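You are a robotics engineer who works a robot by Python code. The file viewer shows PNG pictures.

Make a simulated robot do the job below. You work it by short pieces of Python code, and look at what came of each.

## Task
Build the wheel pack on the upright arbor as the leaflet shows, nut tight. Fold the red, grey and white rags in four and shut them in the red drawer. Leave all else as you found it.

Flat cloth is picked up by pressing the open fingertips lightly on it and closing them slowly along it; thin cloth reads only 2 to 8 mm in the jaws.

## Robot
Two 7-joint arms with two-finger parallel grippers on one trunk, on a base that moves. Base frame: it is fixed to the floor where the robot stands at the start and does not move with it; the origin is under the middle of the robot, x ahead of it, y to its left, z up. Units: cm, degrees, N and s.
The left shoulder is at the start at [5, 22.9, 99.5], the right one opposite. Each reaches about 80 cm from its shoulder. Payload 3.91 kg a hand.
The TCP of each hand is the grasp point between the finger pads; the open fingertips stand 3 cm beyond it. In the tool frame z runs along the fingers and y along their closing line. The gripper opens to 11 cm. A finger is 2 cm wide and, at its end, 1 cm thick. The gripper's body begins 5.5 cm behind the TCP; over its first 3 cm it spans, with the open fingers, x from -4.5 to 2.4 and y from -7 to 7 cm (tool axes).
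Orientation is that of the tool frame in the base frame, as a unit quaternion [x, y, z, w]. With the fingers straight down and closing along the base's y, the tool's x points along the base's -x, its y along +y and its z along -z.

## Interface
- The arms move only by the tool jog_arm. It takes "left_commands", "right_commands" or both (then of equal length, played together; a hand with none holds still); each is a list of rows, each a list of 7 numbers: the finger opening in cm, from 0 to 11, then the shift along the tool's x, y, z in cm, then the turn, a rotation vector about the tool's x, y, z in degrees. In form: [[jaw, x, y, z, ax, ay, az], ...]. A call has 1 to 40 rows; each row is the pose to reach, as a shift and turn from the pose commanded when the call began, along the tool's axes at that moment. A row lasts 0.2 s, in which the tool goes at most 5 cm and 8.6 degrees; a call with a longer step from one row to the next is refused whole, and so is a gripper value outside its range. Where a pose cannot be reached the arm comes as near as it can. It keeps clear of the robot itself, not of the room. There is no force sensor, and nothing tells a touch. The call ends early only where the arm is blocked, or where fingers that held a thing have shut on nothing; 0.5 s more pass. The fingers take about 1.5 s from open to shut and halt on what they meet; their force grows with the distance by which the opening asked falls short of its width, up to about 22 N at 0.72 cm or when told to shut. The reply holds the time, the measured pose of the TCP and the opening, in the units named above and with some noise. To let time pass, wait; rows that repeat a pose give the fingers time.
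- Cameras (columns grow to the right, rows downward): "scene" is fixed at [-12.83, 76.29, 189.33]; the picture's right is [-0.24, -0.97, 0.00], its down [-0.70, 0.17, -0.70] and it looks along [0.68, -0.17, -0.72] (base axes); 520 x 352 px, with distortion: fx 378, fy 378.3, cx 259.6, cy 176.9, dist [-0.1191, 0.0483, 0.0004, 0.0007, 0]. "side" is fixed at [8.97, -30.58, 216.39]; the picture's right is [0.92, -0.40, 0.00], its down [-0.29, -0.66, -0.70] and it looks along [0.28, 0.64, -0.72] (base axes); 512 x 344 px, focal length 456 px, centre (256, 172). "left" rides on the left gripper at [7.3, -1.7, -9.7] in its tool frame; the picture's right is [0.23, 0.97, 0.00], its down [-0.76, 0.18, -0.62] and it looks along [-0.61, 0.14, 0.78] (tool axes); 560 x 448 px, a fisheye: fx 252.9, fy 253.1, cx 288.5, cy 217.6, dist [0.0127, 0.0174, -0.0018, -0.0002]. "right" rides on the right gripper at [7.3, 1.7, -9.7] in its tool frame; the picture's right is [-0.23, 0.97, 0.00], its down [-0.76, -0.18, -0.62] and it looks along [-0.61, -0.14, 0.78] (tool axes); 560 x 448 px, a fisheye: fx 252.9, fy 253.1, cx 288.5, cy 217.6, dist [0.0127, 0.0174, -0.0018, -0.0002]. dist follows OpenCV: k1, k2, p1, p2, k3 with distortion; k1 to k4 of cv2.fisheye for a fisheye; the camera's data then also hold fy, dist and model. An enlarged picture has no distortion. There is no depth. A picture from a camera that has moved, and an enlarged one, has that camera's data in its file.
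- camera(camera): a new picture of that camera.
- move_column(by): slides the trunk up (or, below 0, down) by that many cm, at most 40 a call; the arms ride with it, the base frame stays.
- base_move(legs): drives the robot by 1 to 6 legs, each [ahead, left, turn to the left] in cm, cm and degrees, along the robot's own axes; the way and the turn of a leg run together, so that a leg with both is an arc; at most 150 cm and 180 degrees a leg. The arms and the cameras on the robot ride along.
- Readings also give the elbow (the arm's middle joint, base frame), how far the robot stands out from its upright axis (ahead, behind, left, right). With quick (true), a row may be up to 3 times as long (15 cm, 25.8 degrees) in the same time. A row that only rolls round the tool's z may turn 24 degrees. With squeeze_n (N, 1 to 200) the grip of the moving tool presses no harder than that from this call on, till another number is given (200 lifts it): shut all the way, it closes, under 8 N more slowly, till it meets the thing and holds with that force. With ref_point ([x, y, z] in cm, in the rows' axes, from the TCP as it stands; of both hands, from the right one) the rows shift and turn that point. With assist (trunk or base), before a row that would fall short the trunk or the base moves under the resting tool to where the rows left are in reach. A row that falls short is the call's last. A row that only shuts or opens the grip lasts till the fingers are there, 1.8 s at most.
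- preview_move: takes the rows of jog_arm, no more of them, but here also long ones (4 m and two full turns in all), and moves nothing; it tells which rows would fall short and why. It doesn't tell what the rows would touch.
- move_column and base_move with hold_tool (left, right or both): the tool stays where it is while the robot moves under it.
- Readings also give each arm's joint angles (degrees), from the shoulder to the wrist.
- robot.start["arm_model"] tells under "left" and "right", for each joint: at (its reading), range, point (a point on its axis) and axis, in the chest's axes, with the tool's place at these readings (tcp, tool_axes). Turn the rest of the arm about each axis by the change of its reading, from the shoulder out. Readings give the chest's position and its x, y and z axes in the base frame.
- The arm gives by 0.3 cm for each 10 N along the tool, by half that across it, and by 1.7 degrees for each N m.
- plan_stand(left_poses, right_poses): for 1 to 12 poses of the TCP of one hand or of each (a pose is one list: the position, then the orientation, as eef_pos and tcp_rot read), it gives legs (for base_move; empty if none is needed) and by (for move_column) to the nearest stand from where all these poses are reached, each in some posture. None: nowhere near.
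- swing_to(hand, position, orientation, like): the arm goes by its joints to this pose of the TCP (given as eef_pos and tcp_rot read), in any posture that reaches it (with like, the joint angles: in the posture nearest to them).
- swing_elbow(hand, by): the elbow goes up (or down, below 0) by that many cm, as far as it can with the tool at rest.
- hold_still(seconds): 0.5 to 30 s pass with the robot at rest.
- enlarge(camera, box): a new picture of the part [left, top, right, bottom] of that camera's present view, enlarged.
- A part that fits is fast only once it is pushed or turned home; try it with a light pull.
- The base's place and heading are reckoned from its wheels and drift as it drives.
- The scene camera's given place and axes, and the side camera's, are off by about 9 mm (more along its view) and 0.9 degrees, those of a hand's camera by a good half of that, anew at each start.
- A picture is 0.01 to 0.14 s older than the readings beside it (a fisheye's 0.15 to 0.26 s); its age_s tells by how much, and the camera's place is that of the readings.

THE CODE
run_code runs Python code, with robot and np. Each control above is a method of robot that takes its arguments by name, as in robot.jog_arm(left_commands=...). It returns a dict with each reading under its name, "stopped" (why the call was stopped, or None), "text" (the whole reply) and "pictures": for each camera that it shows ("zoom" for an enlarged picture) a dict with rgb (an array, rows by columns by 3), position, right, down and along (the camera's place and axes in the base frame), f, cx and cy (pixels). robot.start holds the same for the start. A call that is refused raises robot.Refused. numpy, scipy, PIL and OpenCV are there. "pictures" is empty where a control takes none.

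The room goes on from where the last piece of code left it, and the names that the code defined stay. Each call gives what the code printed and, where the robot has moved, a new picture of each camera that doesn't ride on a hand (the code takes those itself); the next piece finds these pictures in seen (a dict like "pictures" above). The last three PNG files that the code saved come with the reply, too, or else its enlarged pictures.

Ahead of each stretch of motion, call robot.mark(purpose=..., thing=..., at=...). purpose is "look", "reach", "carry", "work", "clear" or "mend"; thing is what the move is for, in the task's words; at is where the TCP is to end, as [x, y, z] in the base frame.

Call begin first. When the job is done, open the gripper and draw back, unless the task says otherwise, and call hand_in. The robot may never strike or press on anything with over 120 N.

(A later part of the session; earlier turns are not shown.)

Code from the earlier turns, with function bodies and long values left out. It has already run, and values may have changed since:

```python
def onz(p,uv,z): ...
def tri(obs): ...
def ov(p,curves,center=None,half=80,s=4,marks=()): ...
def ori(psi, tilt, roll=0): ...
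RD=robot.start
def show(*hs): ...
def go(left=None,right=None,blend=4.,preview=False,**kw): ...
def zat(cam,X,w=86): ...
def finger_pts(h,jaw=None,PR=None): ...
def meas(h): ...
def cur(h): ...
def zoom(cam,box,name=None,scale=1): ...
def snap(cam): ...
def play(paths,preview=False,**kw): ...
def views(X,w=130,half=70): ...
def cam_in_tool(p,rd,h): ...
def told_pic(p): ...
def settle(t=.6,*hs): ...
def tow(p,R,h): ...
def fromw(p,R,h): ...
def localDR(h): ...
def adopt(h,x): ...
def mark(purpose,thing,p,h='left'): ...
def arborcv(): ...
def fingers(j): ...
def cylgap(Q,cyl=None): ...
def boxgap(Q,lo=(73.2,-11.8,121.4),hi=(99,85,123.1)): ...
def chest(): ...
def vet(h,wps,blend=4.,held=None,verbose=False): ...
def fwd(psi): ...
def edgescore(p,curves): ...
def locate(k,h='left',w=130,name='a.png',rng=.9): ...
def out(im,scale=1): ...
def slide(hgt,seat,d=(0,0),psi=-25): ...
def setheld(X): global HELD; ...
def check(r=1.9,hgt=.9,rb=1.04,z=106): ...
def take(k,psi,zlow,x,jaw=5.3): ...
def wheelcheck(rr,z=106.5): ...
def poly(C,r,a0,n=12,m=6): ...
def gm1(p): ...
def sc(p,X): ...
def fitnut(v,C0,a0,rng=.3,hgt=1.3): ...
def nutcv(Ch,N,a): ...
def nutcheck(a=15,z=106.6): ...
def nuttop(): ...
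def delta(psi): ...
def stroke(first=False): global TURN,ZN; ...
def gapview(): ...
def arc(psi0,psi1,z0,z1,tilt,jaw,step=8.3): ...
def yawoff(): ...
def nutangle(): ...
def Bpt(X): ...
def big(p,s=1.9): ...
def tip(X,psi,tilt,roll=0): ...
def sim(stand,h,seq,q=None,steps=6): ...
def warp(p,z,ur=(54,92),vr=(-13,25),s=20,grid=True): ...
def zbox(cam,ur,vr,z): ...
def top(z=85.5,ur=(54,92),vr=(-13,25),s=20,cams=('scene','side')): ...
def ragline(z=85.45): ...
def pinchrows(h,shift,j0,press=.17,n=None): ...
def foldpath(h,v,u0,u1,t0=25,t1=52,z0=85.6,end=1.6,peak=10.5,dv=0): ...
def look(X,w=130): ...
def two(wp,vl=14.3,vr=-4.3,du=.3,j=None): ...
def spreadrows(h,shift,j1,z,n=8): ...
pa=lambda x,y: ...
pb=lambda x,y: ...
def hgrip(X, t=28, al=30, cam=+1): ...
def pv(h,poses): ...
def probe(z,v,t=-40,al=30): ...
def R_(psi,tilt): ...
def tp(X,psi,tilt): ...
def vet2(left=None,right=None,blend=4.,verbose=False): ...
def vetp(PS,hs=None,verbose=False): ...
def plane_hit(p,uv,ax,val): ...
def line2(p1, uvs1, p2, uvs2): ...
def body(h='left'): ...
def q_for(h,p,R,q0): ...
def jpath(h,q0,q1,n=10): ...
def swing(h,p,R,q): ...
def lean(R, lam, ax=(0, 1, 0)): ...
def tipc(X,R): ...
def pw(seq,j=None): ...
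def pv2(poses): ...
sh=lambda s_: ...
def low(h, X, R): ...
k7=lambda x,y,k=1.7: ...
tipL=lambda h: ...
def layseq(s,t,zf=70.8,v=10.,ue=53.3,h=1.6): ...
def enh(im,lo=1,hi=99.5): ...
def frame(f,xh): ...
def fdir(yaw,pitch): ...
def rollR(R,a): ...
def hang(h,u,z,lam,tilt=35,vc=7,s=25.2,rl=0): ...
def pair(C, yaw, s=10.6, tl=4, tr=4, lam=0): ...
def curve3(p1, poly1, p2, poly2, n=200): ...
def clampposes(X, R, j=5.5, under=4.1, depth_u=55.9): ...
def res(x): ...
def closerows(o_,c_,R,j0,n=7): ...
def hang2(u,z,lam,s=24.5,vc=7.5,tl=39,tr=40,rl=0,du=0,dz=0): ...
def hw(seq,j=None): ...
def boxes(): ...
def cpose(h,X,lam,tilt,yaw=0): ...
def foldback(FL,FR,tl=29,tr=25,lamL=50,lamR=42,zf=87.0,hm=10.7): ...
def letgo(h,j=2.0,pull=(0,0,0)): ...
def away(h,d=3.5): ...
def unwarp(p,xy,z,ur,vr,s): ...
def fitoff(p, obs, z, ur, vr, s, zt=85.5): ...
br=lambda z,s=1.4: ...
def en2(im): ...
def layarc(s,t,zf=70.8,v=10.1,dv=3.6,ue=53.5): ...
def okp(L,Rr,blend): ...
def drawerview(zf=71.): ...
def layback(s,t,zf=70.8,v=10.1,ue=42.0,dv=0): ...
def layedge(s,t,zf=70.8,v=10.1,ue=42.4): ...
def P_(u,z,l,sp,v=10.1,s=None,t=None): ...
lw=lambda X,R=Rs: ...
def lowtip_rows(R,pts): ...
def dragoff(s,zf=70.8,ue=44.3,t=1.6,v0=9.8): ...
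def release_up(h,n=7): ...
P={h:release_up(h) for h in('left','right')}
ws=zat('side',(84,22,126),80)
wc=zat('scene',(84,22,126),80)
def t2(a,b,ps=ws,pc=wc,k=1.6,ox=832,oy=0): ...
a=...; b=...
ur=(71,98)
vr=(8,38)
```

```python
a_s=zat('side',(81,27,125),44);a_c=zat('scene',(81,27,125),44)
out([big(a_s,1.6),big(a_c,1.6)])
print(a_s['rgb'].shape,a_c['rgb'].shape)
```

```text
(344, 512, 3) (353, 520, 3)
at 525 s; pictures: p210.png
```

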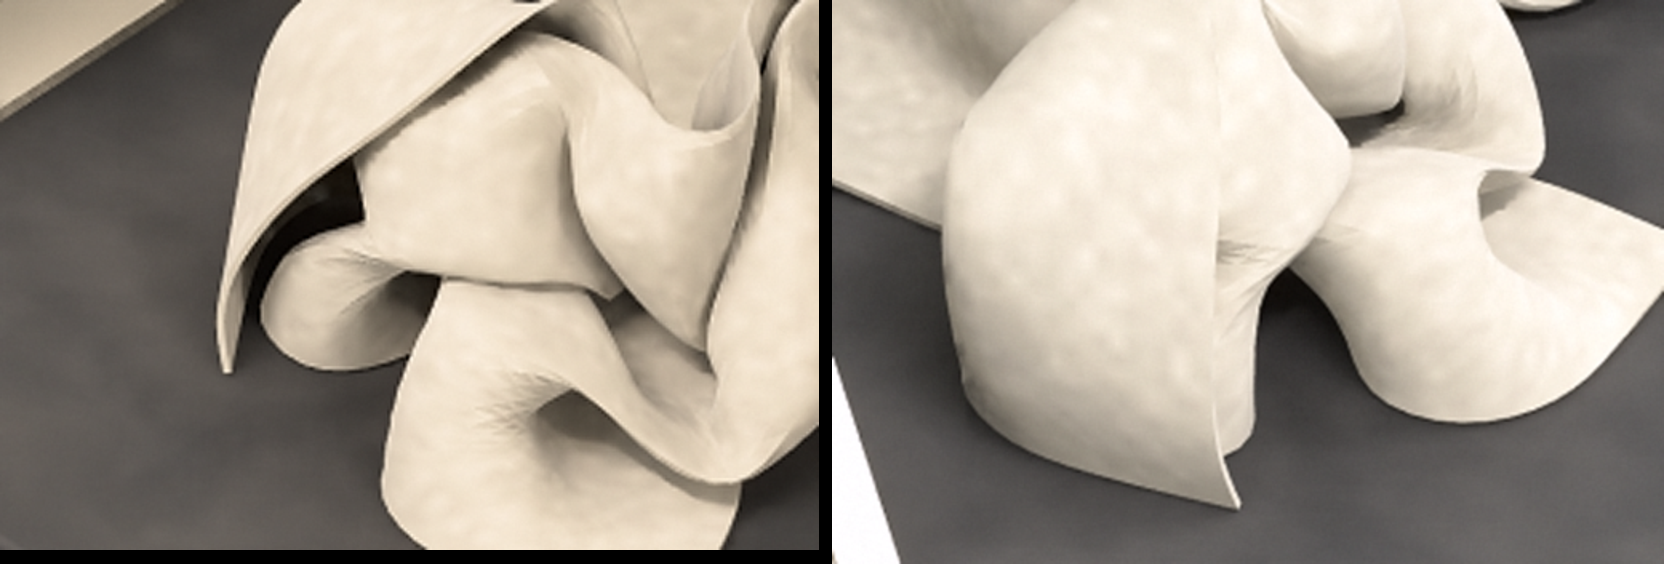

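```python
S_=lambda L:[(x/1.6,y/1.6) for x,y in L];C_=lambda L:[((x-832)/1.6,y/1.6) for x,y in L]
print(curve3(a_s,S_([(229,372),(238,310),(244,268),(275,215),(350,152),(450,78)]),a_c,C_([(1238,507),(1222,465),(1213,410),(1214,300),(1217,200),(1217,80),(1216,5)])))
print([onz(a_c,x,123.25) for x in C_([(1238,507),(1130,480),(1030,450),(975,405)])])
print('bump rim',curve3(a_c,C_([(1255,425),(1257,340),(1265,290)]),a_s,S_([(400,357),(340,370),(285,355),(262,315),(280,265),(330,232),(365,222)])))
print([onz(a_s,x,123.25) for x in S_([(400,357),(340,370),(285,355)])], onz(a_c,C_([(1240,448)])[0],123.25))
print(RD.keys())
print(chest())
```

```text
[[ 78.87  28.8  123.14   0.02]
 [ 79.15  28.95 124.22   0.01]
 [ 79.24  28.99 125.05   0.01]
 [ 79.57  28.73 126.13   0.01]
 [ 80.42  28.01 127.36   0.01]
 [ 81.62  27.11 128.71   0.  ]]
[array([ 78.79,  28.87, 123.25]), array([ 80.2 ,  29.74, 123.25]), array([ 81.6 ,  30.48, 123.25]), array([ 82.89,  30.51, 123.25])]
bump rim [[ 79.15  28.3  124.24   0.  ]
 [ 79.25  28.2  125.67   0.01]
 [ 79.57  27.82 126.18   0.  ]]
[array([ 80.97,  26.97, 123.25]), array([ 80.05,  27.47, 123.25]), array([ 79.71,  28.34, 123.25])] [ 79.8   28.06 123.25]
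dict_keys(['stopped', 'text', 'time', 'left_eef_pos', 'left_tcp_rot', 'left_opening', 'left_joint angles', 'left_elbow', 'right_eef_pos', 'right_tcp_rot', 'right_opening', 'right_joint angles', 'right_elbow', "left joints allow a turn about the tool's z of", "right joints allow a turn about the tool's z of", 'trunk travel left (down, up)', 'robot x, y, heading', 'stands out', 'chest position', 'chest axes', 'pictures'])
(array([ 12.36,   6.52, 119.91]), array([[ 1., -0.,  0.],
       [ 0.,  1.,  0.],
       [ 0., -0.,  1.]]))
at 525 s; pictures: none, as the robot has not moved
```

```python
c_s=zat('side',(86,16,124),44);c_c=zat('scene',(86,16,124),44)
out([big(c_s,1.6),big(c_c,1.6)])
print(RD['trunk travel left (down, up)'])
print([ (j['range']) for j in robot.start['arm_model']['left']['joints']] if 'joints' in robot.start['arm_model']['left'] else robot.start['arm_model']['left'].keys())
```

```text
[-41.8, 8.5]
dict_keys(['at', 'range', 'point', 'axis', 'slides', 'tcp', 'tool_axes'])
at 525 s; pictures: p211.png
```

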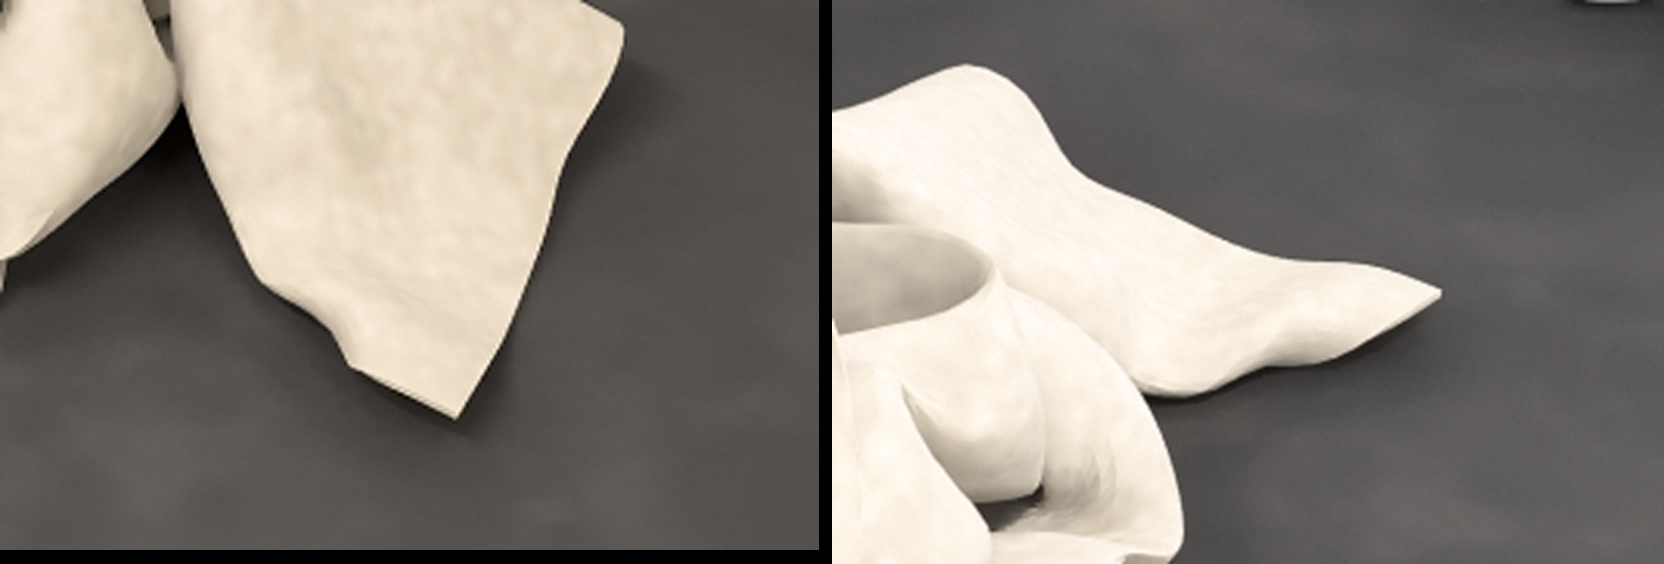

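```python
print('right edge');print(curve3(c_s,S_([(457,416),(503,340),(545,240),(565,165),(622,55)]),c_c,C_([(1441,292),(1360,264),(1290,261),(1220,240),(1090,180),(1040,120),(1000,75),(965,66)])))
print('front edge');print(curve3(c_c,C_([(1441,295),(1340,358),(1260,368),(1190,396),(1140,385)]),c_s,S_([(457,418),(350,367),(332,330),(265,285),(225,200),(185,100)])))
print(robot.start['arm_model']['left']['range'])
pC,RC=tip((85.8,15.3,123.25),0,45)
print(pC)
for zc in(124,128):
    sim((12.36,6.5,zc),'left',[('up',(np.array([58,17,124.]),ori(-35,42))),('pre',(pC+[-5,0,5],RC)),('pinch',(pC,RC))])
```

```text
right edge
[[ 84.08  13.65 123.87   0.07]
 [ 86.3   14.3  123.5    0.01]
 [ 88.81  15.25 123.36   0.  ]
 [ 90.16  15.88 123.69   0.01]
 [ 91.92  16.21 124.73   0.01]]
front edge
[[ 82.61  15.07 125.33   0.  ]
 [ 84.49  15.33 123.17   0.  ]
 [ 84.12  17.32 124.1    0.  ]
 [ 84.94  18.01 123.39   0.01]
 [ 85.25  18.77 123.77   0.  ]]
[[-66.0, 170.0], [-23.0, 147.0], [-147.0, 147.0], [2.0, 144.0], [-164.0, 164.0], [-115.0, 115.0], [-172.0, 172.0]]
[ 84.39  15.3  126.08]
left   up        [107.  50. -81. 121.  85. -70.  41.] err 0.0 elbow [ 38.  52. 131.] shelf 15.1
left   pre       [112.  15. -88.  61.  72. -76.  48.] err 0.0 elbow [ 46.  35. 135.] shelf 10.0
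left   pinch     [106.   9. -89.  47.  71. -68.  42.] err 0.0 elbow [ 47.  32. 132.] shelf 3.1
left   up        [102.  51. -83. 124.  78. -67.  43.] err 0.0 elbow [ 38.  52. 133.] shelf 15.1
left   pre       [107.  17. -88.  66.  68. -74.  52.] err 0.0 elbow [ 46.  37. 137.] shelf 10.0
left   pinch     [102.  11. -89.  52.  66. -66.  46.] err 0.0 elbow [ 48.  33. 134.] shelf 3.1
at 525 s; pictures: none, as the robot has not moved
```

```python
pC,RC=tip((85.5,15.25,124.0),0,45)
pL,RL=cur('left');pR,RR=cur('right')
Lw=[(pL+[1,.5,9],ori(-84,4),3.8,4),(np.array([58,17,122.]),ori(-35,38),3.8,4.5),(pC+[-9,0,7],ori(-4,45),3.8,4.5),(pC+[-1.2,0,2.2],RC,3.8,2.5),(pC,RC,3.8,1.2)]
Rw=[(pR+[0,-2,8],ori(90,8),4,2),(np.array([52,-7,101.]),ori(75,45),4.5,1.6)]
vet2(Lw,Rw,blend=6);okp(Lw,Rw,6)
```

```text
left 22 rows {'ik': (-0.0, 21), 'shelf': (3.9, 21), 'shelf.f': (0.9, 21)} q range [  83.    8. -109.   44.   74.  -81.    2.] [118.  49. -82. 127.  92. -71.  47.]
right 22 rows {'ik': (-0.0, 21)} q range [  85.   17. -111.  112.   80.  -69.  -22.] [ 93.  66. -96. 128.  98. -40.   8.]
hand-hand 2.6 at row 0
every row is in reach
at 525 s; pictures: scene, side
```

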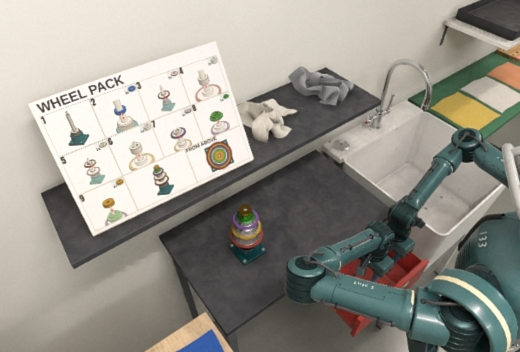

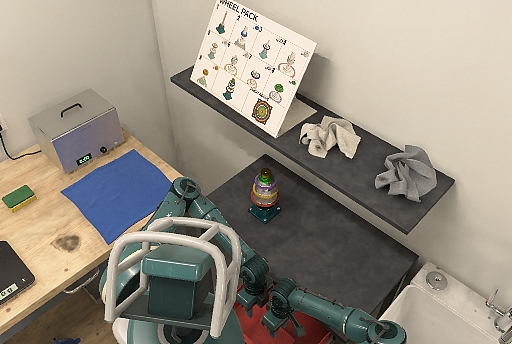

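```python
mark('reach','white rag',pC-[0,0,.8],'left')
go(Lw,Rw,blend=6)
zl=zoom('left',[200,110,380,254])
a=zat('side',(85,15,124),60);b=zat('scene',(85,15,124),60)
out([big(zl,1.48),ov(a,finger_pts('left'),(85,15,124.5),160,2.6)])
```

```text
left t=529.6 at [ 84.12  15.29 126.88] off [0.03 0.04 0.05] rot off [ 0.07 -0.01 -0.23] jaw 3.82 q [110.   8. -89.  44.  73. -71.  39.] elbow [ 46.  32. 130.]
right t=529.6 at [ 52.08  -6.97 101.03] off [0.08 0.03 0.03] rot off [-0.04  0.05  0.28] jaw 4.34 q [ 85.  66. -95. 126.  99. -40. -23.] elbow [ 32. -44. 118.]
Traceback (most recent call last):
  File "code226", line 6, in <module>
    out([big(zl,1.48),ov(a,finger_pts('left'),(85,15,124.5),160,2.6)])
                      ~~^^^^^^^^^^^^^^^^^^^^^^^^^^^^^^^^^^^^^^^^^^^^
  File "code15", line 9, in ov
    else: im,(x0,y0,s)=crop(p,center,half,s)
                       ~~~~^^^^^^^^^^^^^^^^^
  File "code9", line 6, in crop
    im=Image.fromarray(p['rgb']).crop((x0,y0,x0+2*half,y0+2*half)).resize((2*half*s,2*half*s),Image.BICUBIC)
TypeError: 'float' object cannot be interpreted as an integer
at 530 s; pictures: scene, side, 1084_zoom.png, 1085_zoom.png, 1086_zoom.png
```

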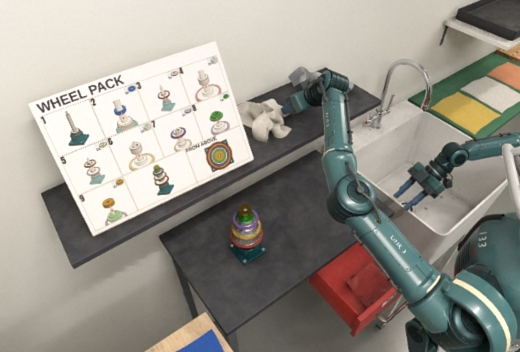

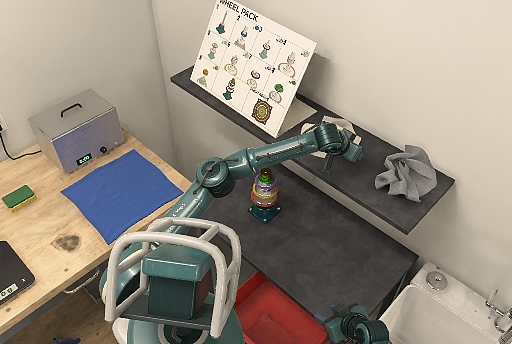

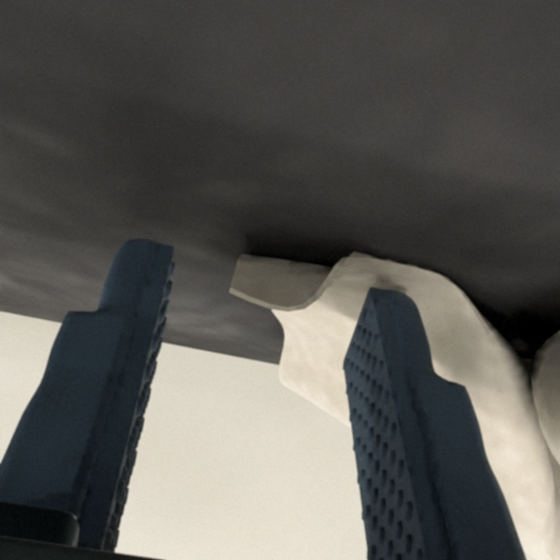

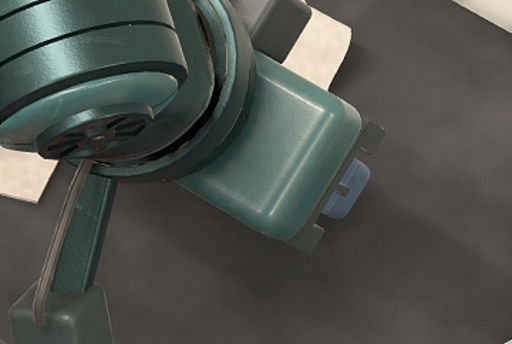

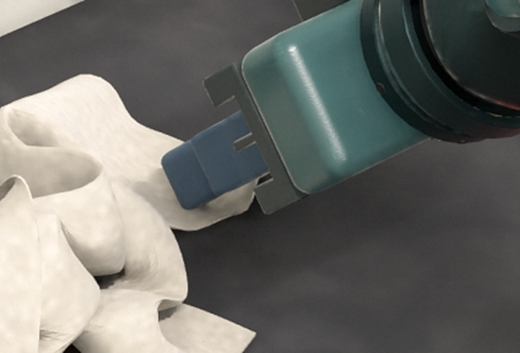

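```python
pL,RL=cur('left')
go(left=[(pL+[-.1,.25,-.85],RL,None,.6)])
zl=zoom('left',[215,120,365,240]);out(big(zl,1.48))
```

```text
left t=530.4 at [ 83.96  15.36 126.78] off [-0.03 -0.14  0.8 ] rot off [ 0.3  -1.06 -0.42] jaw 3.79 q [110.  10. -89.  46.  72. -71.  40.] elbow [ 46.  33. 130.]
at 530 s; pictures: scene, side, p212.png
```

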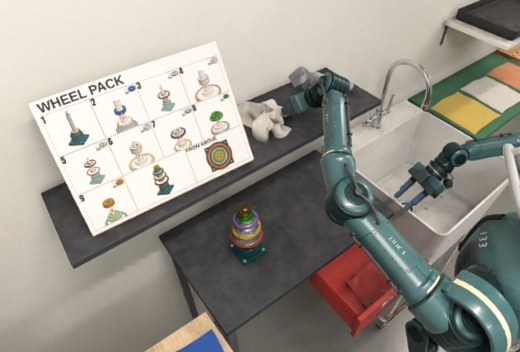

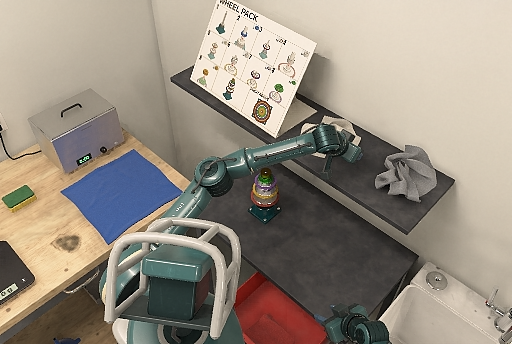

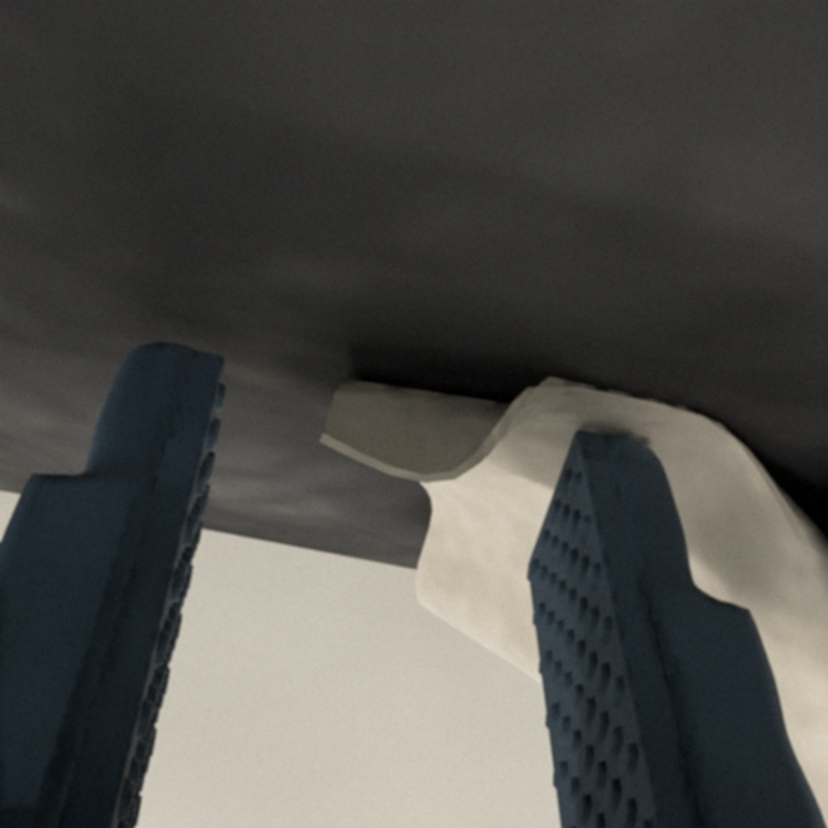

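```python
pL,RL=cur('left');pm=meas('left')[0]
p0=np.r_[pm[:2],pm[2]-.13]
js=[3.8,3.8,3.35,2.9,2.45,2.0,1.6,1.25,0,0]
rows=[(p0+[0,-.03*k,0],RL,j) for k,j in enumerate(js)]
mark('reach','white rag',p0,'left')
play({'left':rows});show('left')
zl=zoom('left',[215,120,365,240]);out(big(zl,1.48))
```

```text
left t=538.6 at [ 83.99  15.16 126.84] off [0.03 0.08 0.19] rot off [ 0.18 -0.3  -0.04] jaw 0.43 q [110.   8. -88.  44.  72. -72.  40.] elbow [ 46.  32. 130.]
at 539 s; pictures: scene, side, p213.png
```

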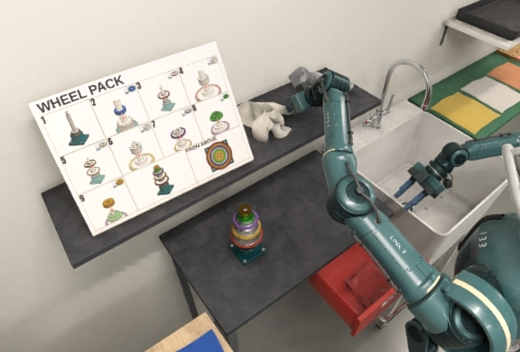

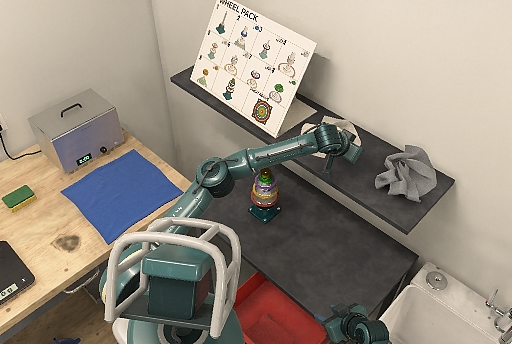

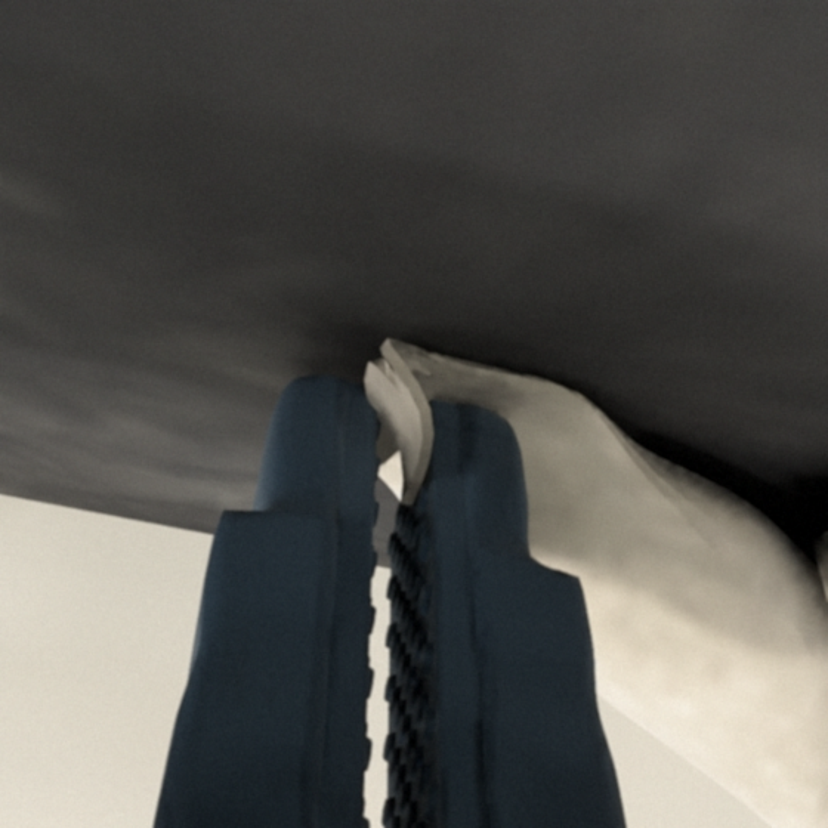

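```python
pL,RL=cur('left')
Lw=[(pL+[-2.5,0,6],RL,0,2),(np.array([68,15,140.]),ori(-5,58),0,3.2),(np.array([46,16,137.]),ori(-30,55),0,3.2),(np.array([52,16,130.]),ori(-70,28),0,2.4),(np.array([60,16,130.]),ori(-90,18),0,2)]
vet2(Lw,None,blend=5)
if okp(Lw,None,5):
    mark('carry','white rag',Lw[-1][0],'left')
    go(left=Lw,blend=5)
    look((60,14,108),170)
    pr=snap('right');pl=snap('left');out([big(pl,1.48),big(pr,1.48)])
```

```text
left 34 rows {'ik': (-0.0, 33), 'shelf.f': (1.8, 0)} q range [ 111.    9.  -88.   45.   72. -107.  -29.] [129.  48. -65. 124. 117. -73.  60.]
hand-hand 28.8 at row 27
every row is in reach
left t=545.9 at [ 60.09  15.98 129.99] off [ 0.09 -0.02 -0.01] rot off [ 0.1  -0.06 -0.21] jaw 0.19 q [ 112.   27.  -72.   75.  114. -107.  -30.] elbow [ 43.  42. 131.]
at 547 s; pictures: scene, side, p214.png, p215.png
```

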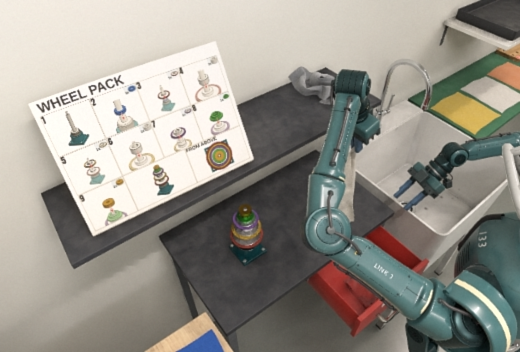

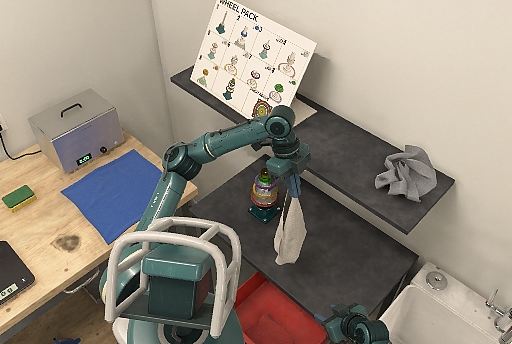

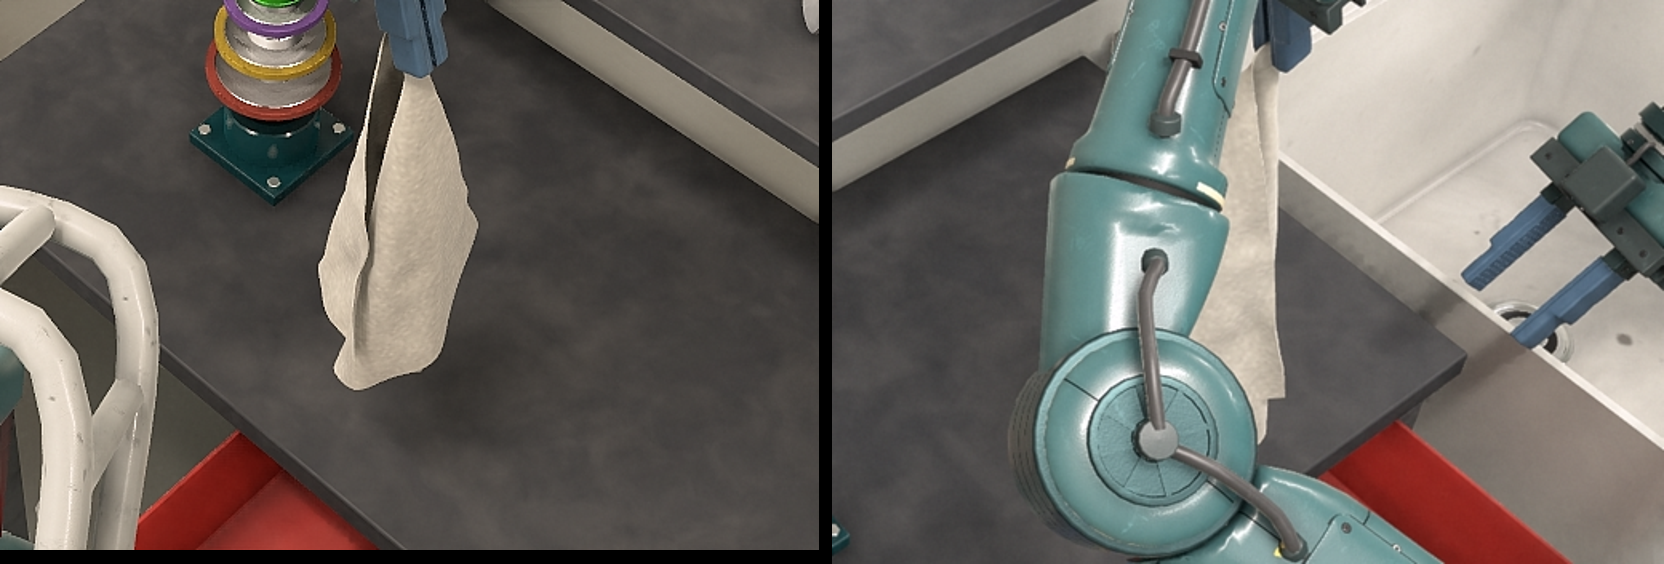

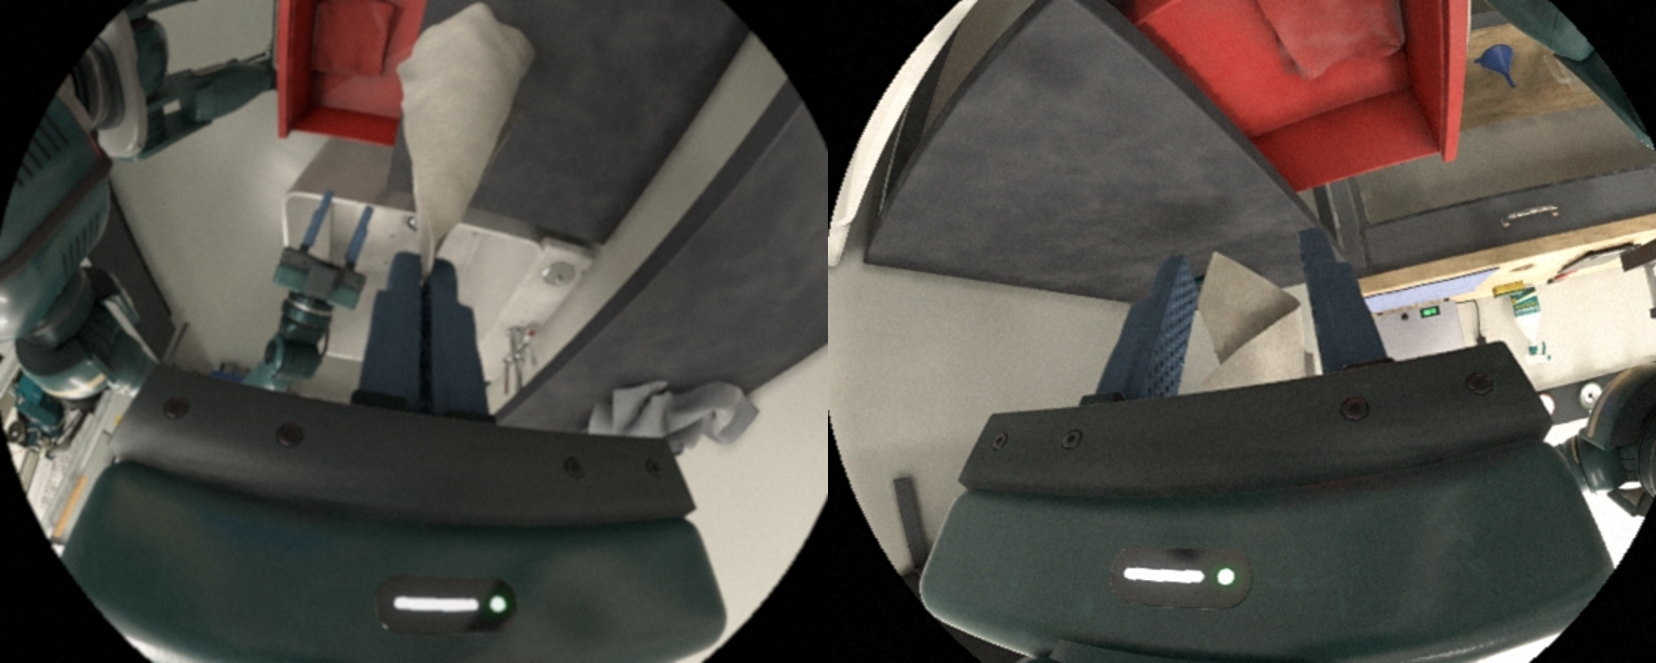

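```python
hs=zat('side',(60,15,106),100);hc=zat('scene',(60,15,102),80)
hr=zoom('right',[215,140,355,280]);hl=zoom('left',[240,0,400,200])
out([en2(big(hs,1.6)),en2(big(hc,1.6)),en2(big(hr,1.3)),en2(big(hl,1.3))])
print(hr['rgb'].shape,hl['rgb'].shape)
```

```text
(560, 560, 3) (560, 560, 3)
at 551 s; pictures: p216.png
```

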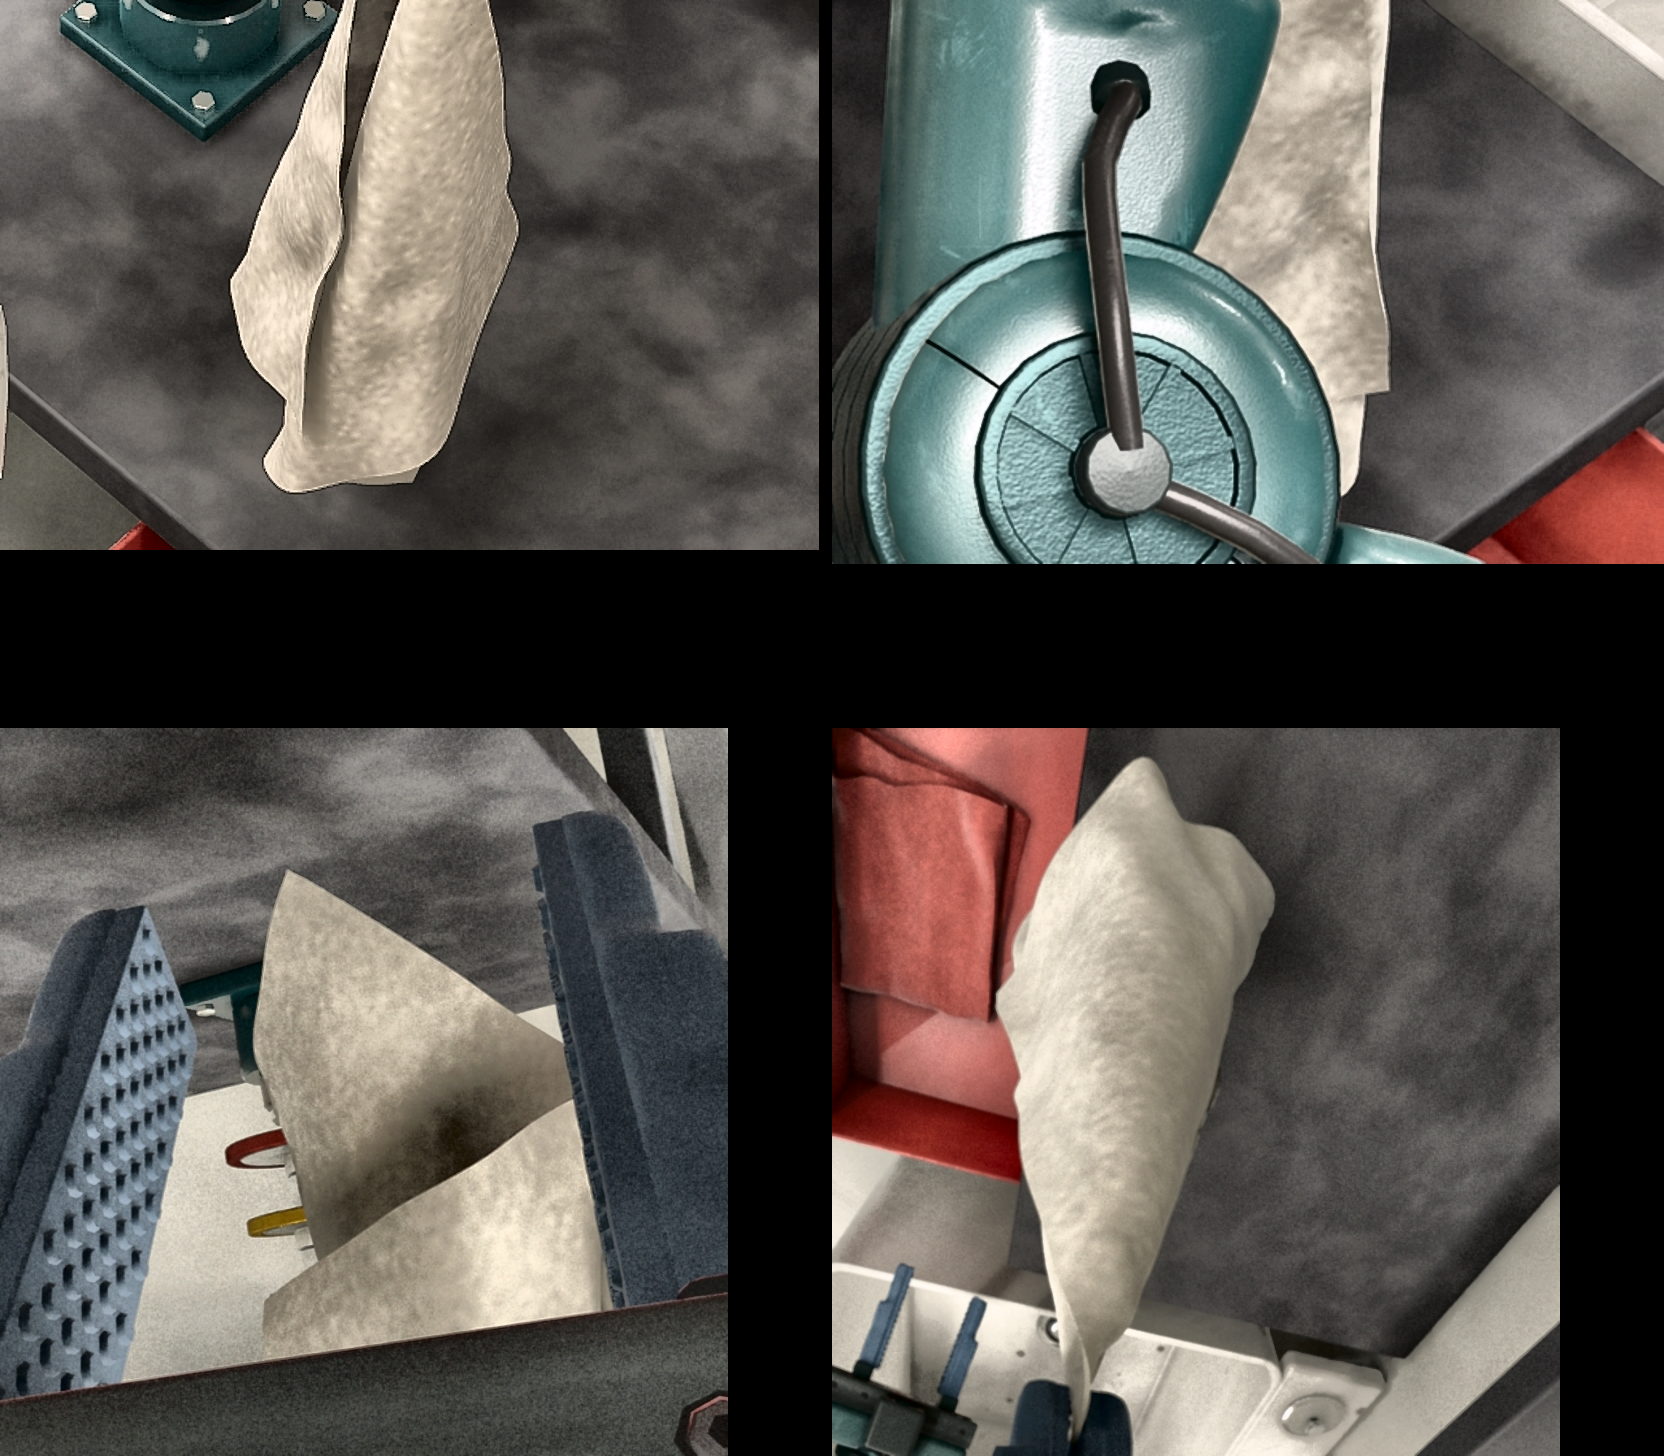

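```python
hs=zat('side',(58,16,102),60);hc=zat('scene',(58,16,102),50)
out([en2(big(hs,1.6)),en2(big(hc,1.6))])
gl=zoom('left',[245,130,325,194]);gs=zat('side',(60,15,126),40)
out([big(gl,1.3),big(gs,1.6)])
```

```text
at 554 s; pictures: p217.png, p218.png
```

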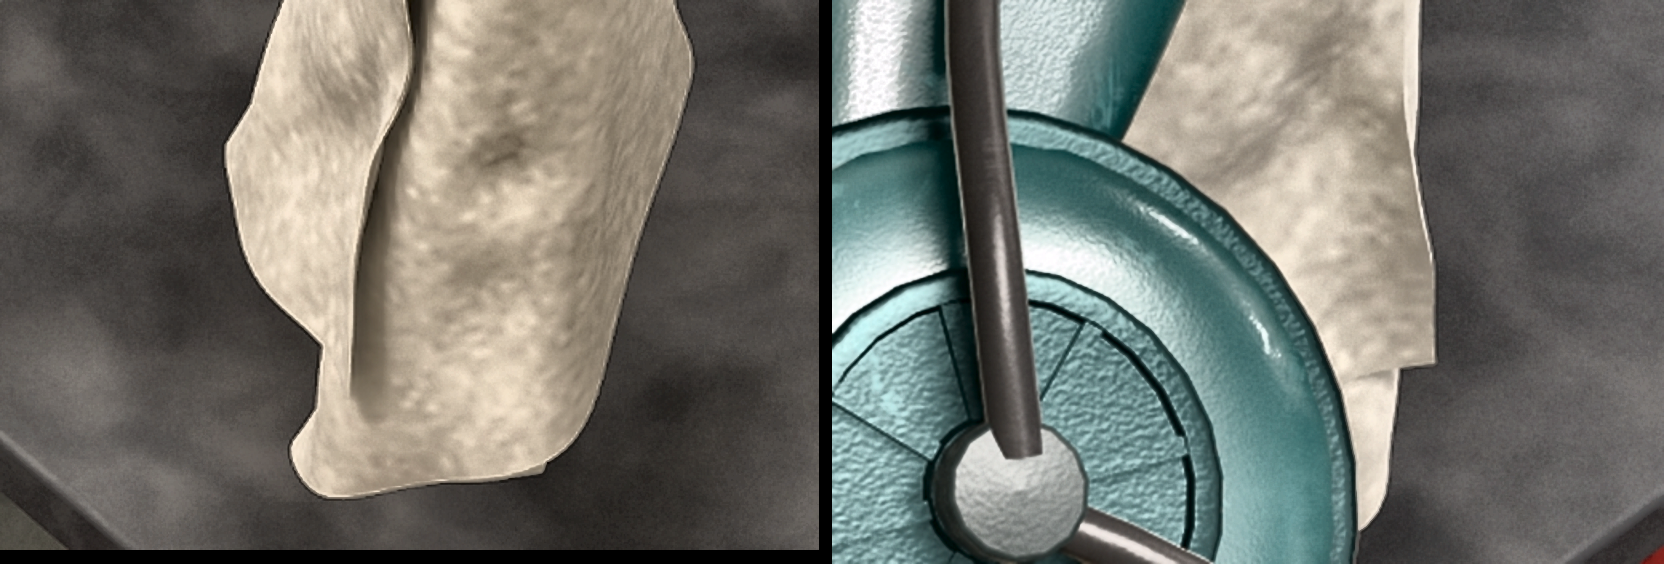

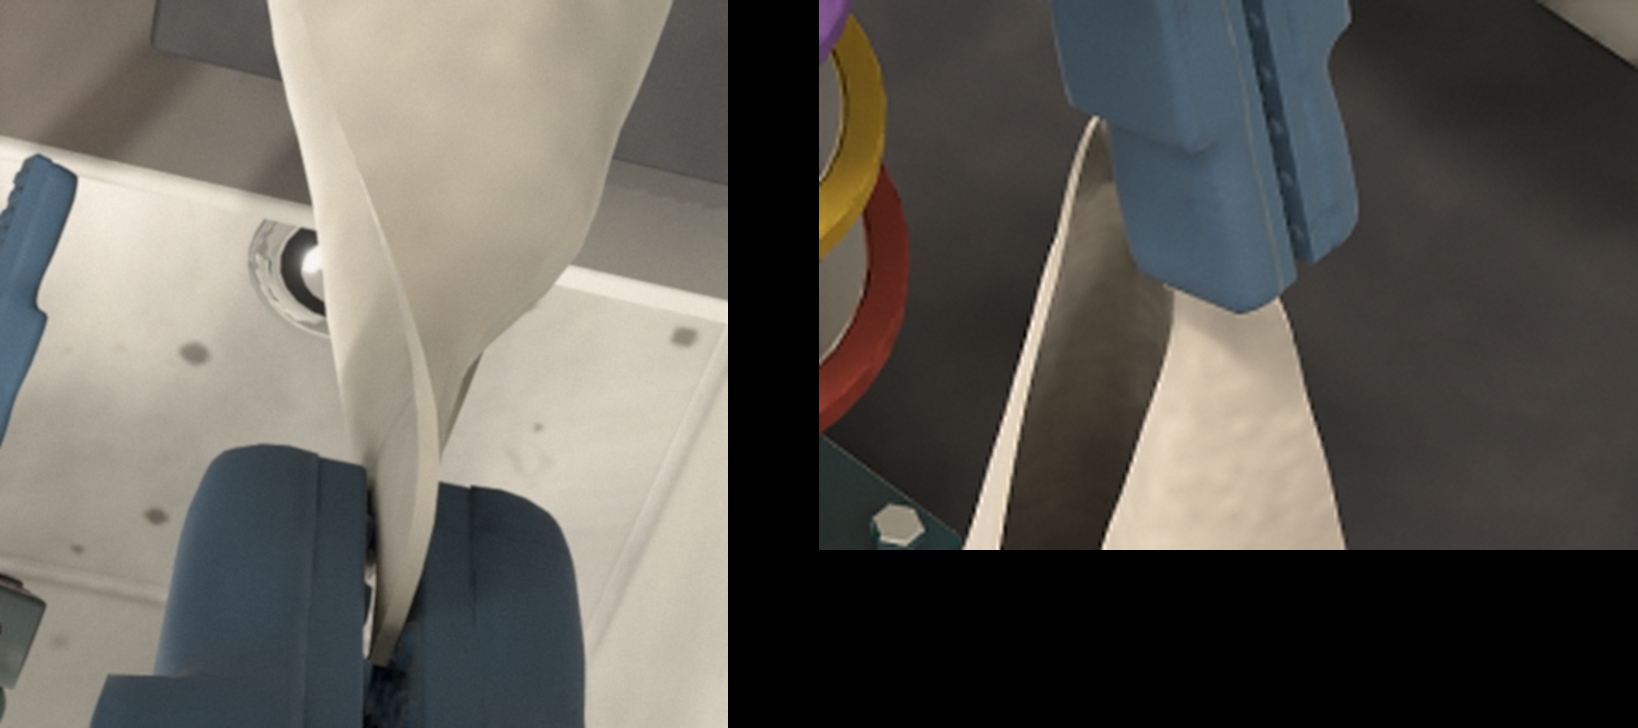

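```python
print(tri([(hs,S_([(351,402)])[0]),(hc,C_([(1435,362)])[0])]))
print(curve3(hs,S_([(351,402),(352,340),(356,260),(372,175),(405,95),(410,20)]),hc,C_([(1435,366),(1434,270),(1415,160),(1405,100),(1402,0)])))
print('lower edge',curve3(hc,C_([(1435,363),(1400,368),(1345,376)]),hs,S_([(351,402),(320,345),(262,285),(235,220),(226,150)])))
print('bottom',tri([(hs,S_([(543,473)])[0]),(hr,(288/1.3,(871-728)/1.3))]))
print(meas('left')[0]+3*meas('left')[1][:,2])
```

```text
(array([ 54.65,  14.7 , 102.08]), array([0., 0.]))
[[ 54.65  14.71 102.08   0.01]
 [ 54.87  14.97 103.96   0.01]
 [ 55.27  15.34 106.14   0.01]
 [ 55.93  15.59 108.32   0.  ]
 [ 56.68  15.48 110.52   0.01]
 [ 56.83  16.06 111.67   1.2 ]]
lower edge [[ 54.65  14.71 102.07   0.02]
 [ 54.89  15.35 102.17   0.  ]
 [ 54.65  17.41 103.84   0.  ]]
bottom (array([62.64, 15.02, 90.01]), array([0.13, 0.13]))
[ 60.09  15.06 127.14]
at 554 s; pictures: none, as the robot has not moved
```

```python
Rt=ori(-172,-28);X=np.array([62,15,130.5])
Lw=[(tipc((61,15,129),ori(-130,-5)@np.eye(3))[0],lean(ori(-130,5),12),0,2.6),(tipc(X,Rt)[0],Rt,0,2.6)]
Rr_=ori(85,100)
Rw=[(tipc((59,-3,104),Rr_)[0],Rr_,4,2.4)]
vet2(Lw,Rw,blend=6);okp(Lw,Rw,6)
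```

```text
left 21 rows {'ik': (-0.0, 20)} q range [ 113.   19.  -75.   71.   89. -114. -108.] [ 121.   27.  -72.   85.  114. -107.  -31.]
right 21 rows {'ik': (-0.0, 20), 'sink': (3.9, 20)} q range [  36.   49.  -95.   94.   99.  -52. -103.] [ 84.  67. -51. 126. 163. -32. -24.]
hand-hand 30.1 at row 0
every row is in reach
at 554 s; pictures: scene, side
```

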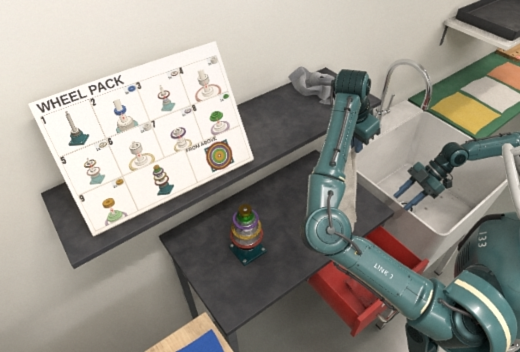

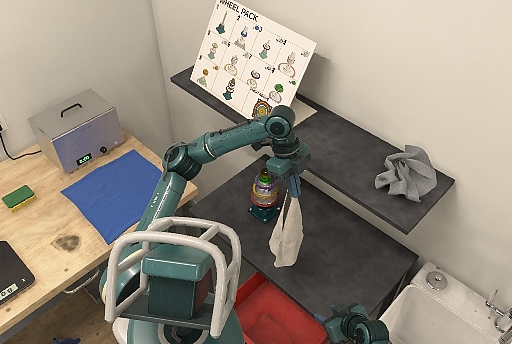

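```python
Rr_=ori(72,86)
Rw=[(tipc((57,-2,106),Rr_)[0],Rr_,4,2.4)]
vet2(Lw,Rw,blend=6)
mark('reach','white rag',tipc((61,11,105),Rr_)[0],'right')
go(Lw,Rw,blend=6)
robot.hold_still(seconds=.8)
hs=zat('side',(61,14,107),90);hc=zat('scene',(61,14,105),70);pr=snap('right');hr=zat('right',(62,14,104),170)
out([en2(big(hs,1.6)),en2(big(hc,1.6)),en2(big(hr,1.3)),en2(big(pr,1.45))])
```

```text
left 21 rows {'ik': (-0.0, 20)} q range [ 113.   19.  -75.   71.   89. -114. -108.] [ 121.   27.  -72.   85.  114. -107.  -31.]
right 21 rows {'ik': (-0.0, 20)} q range [ 44.  63. -95. 118.  98. -39. -86.] [ 84.  69. -61. 126. 153. -22. -23.]
hand-hand 28.1 at row 20
left t=558.4 at [ 60.66  14.81 133.17] off [0.06 0.01 0.02] rot off [-0.15  0.18 -0.12] jaw 0.19 q [ 129.   23.  -88.   85.   98. -102. -109.] elbow [ 40.  40. 139.]
right t=558.4 at [ 56.22  -4.87 106.21] off [ 0.15 -0.02  0.  ] rot off [0.09 0.28 0.14] jaw 4.03 q [ 40.  62. -54. 117. 146. -24. -80.] elbow [ 29. -43. 108.]
at 560 s; pictures: scene, side, p219.png
```

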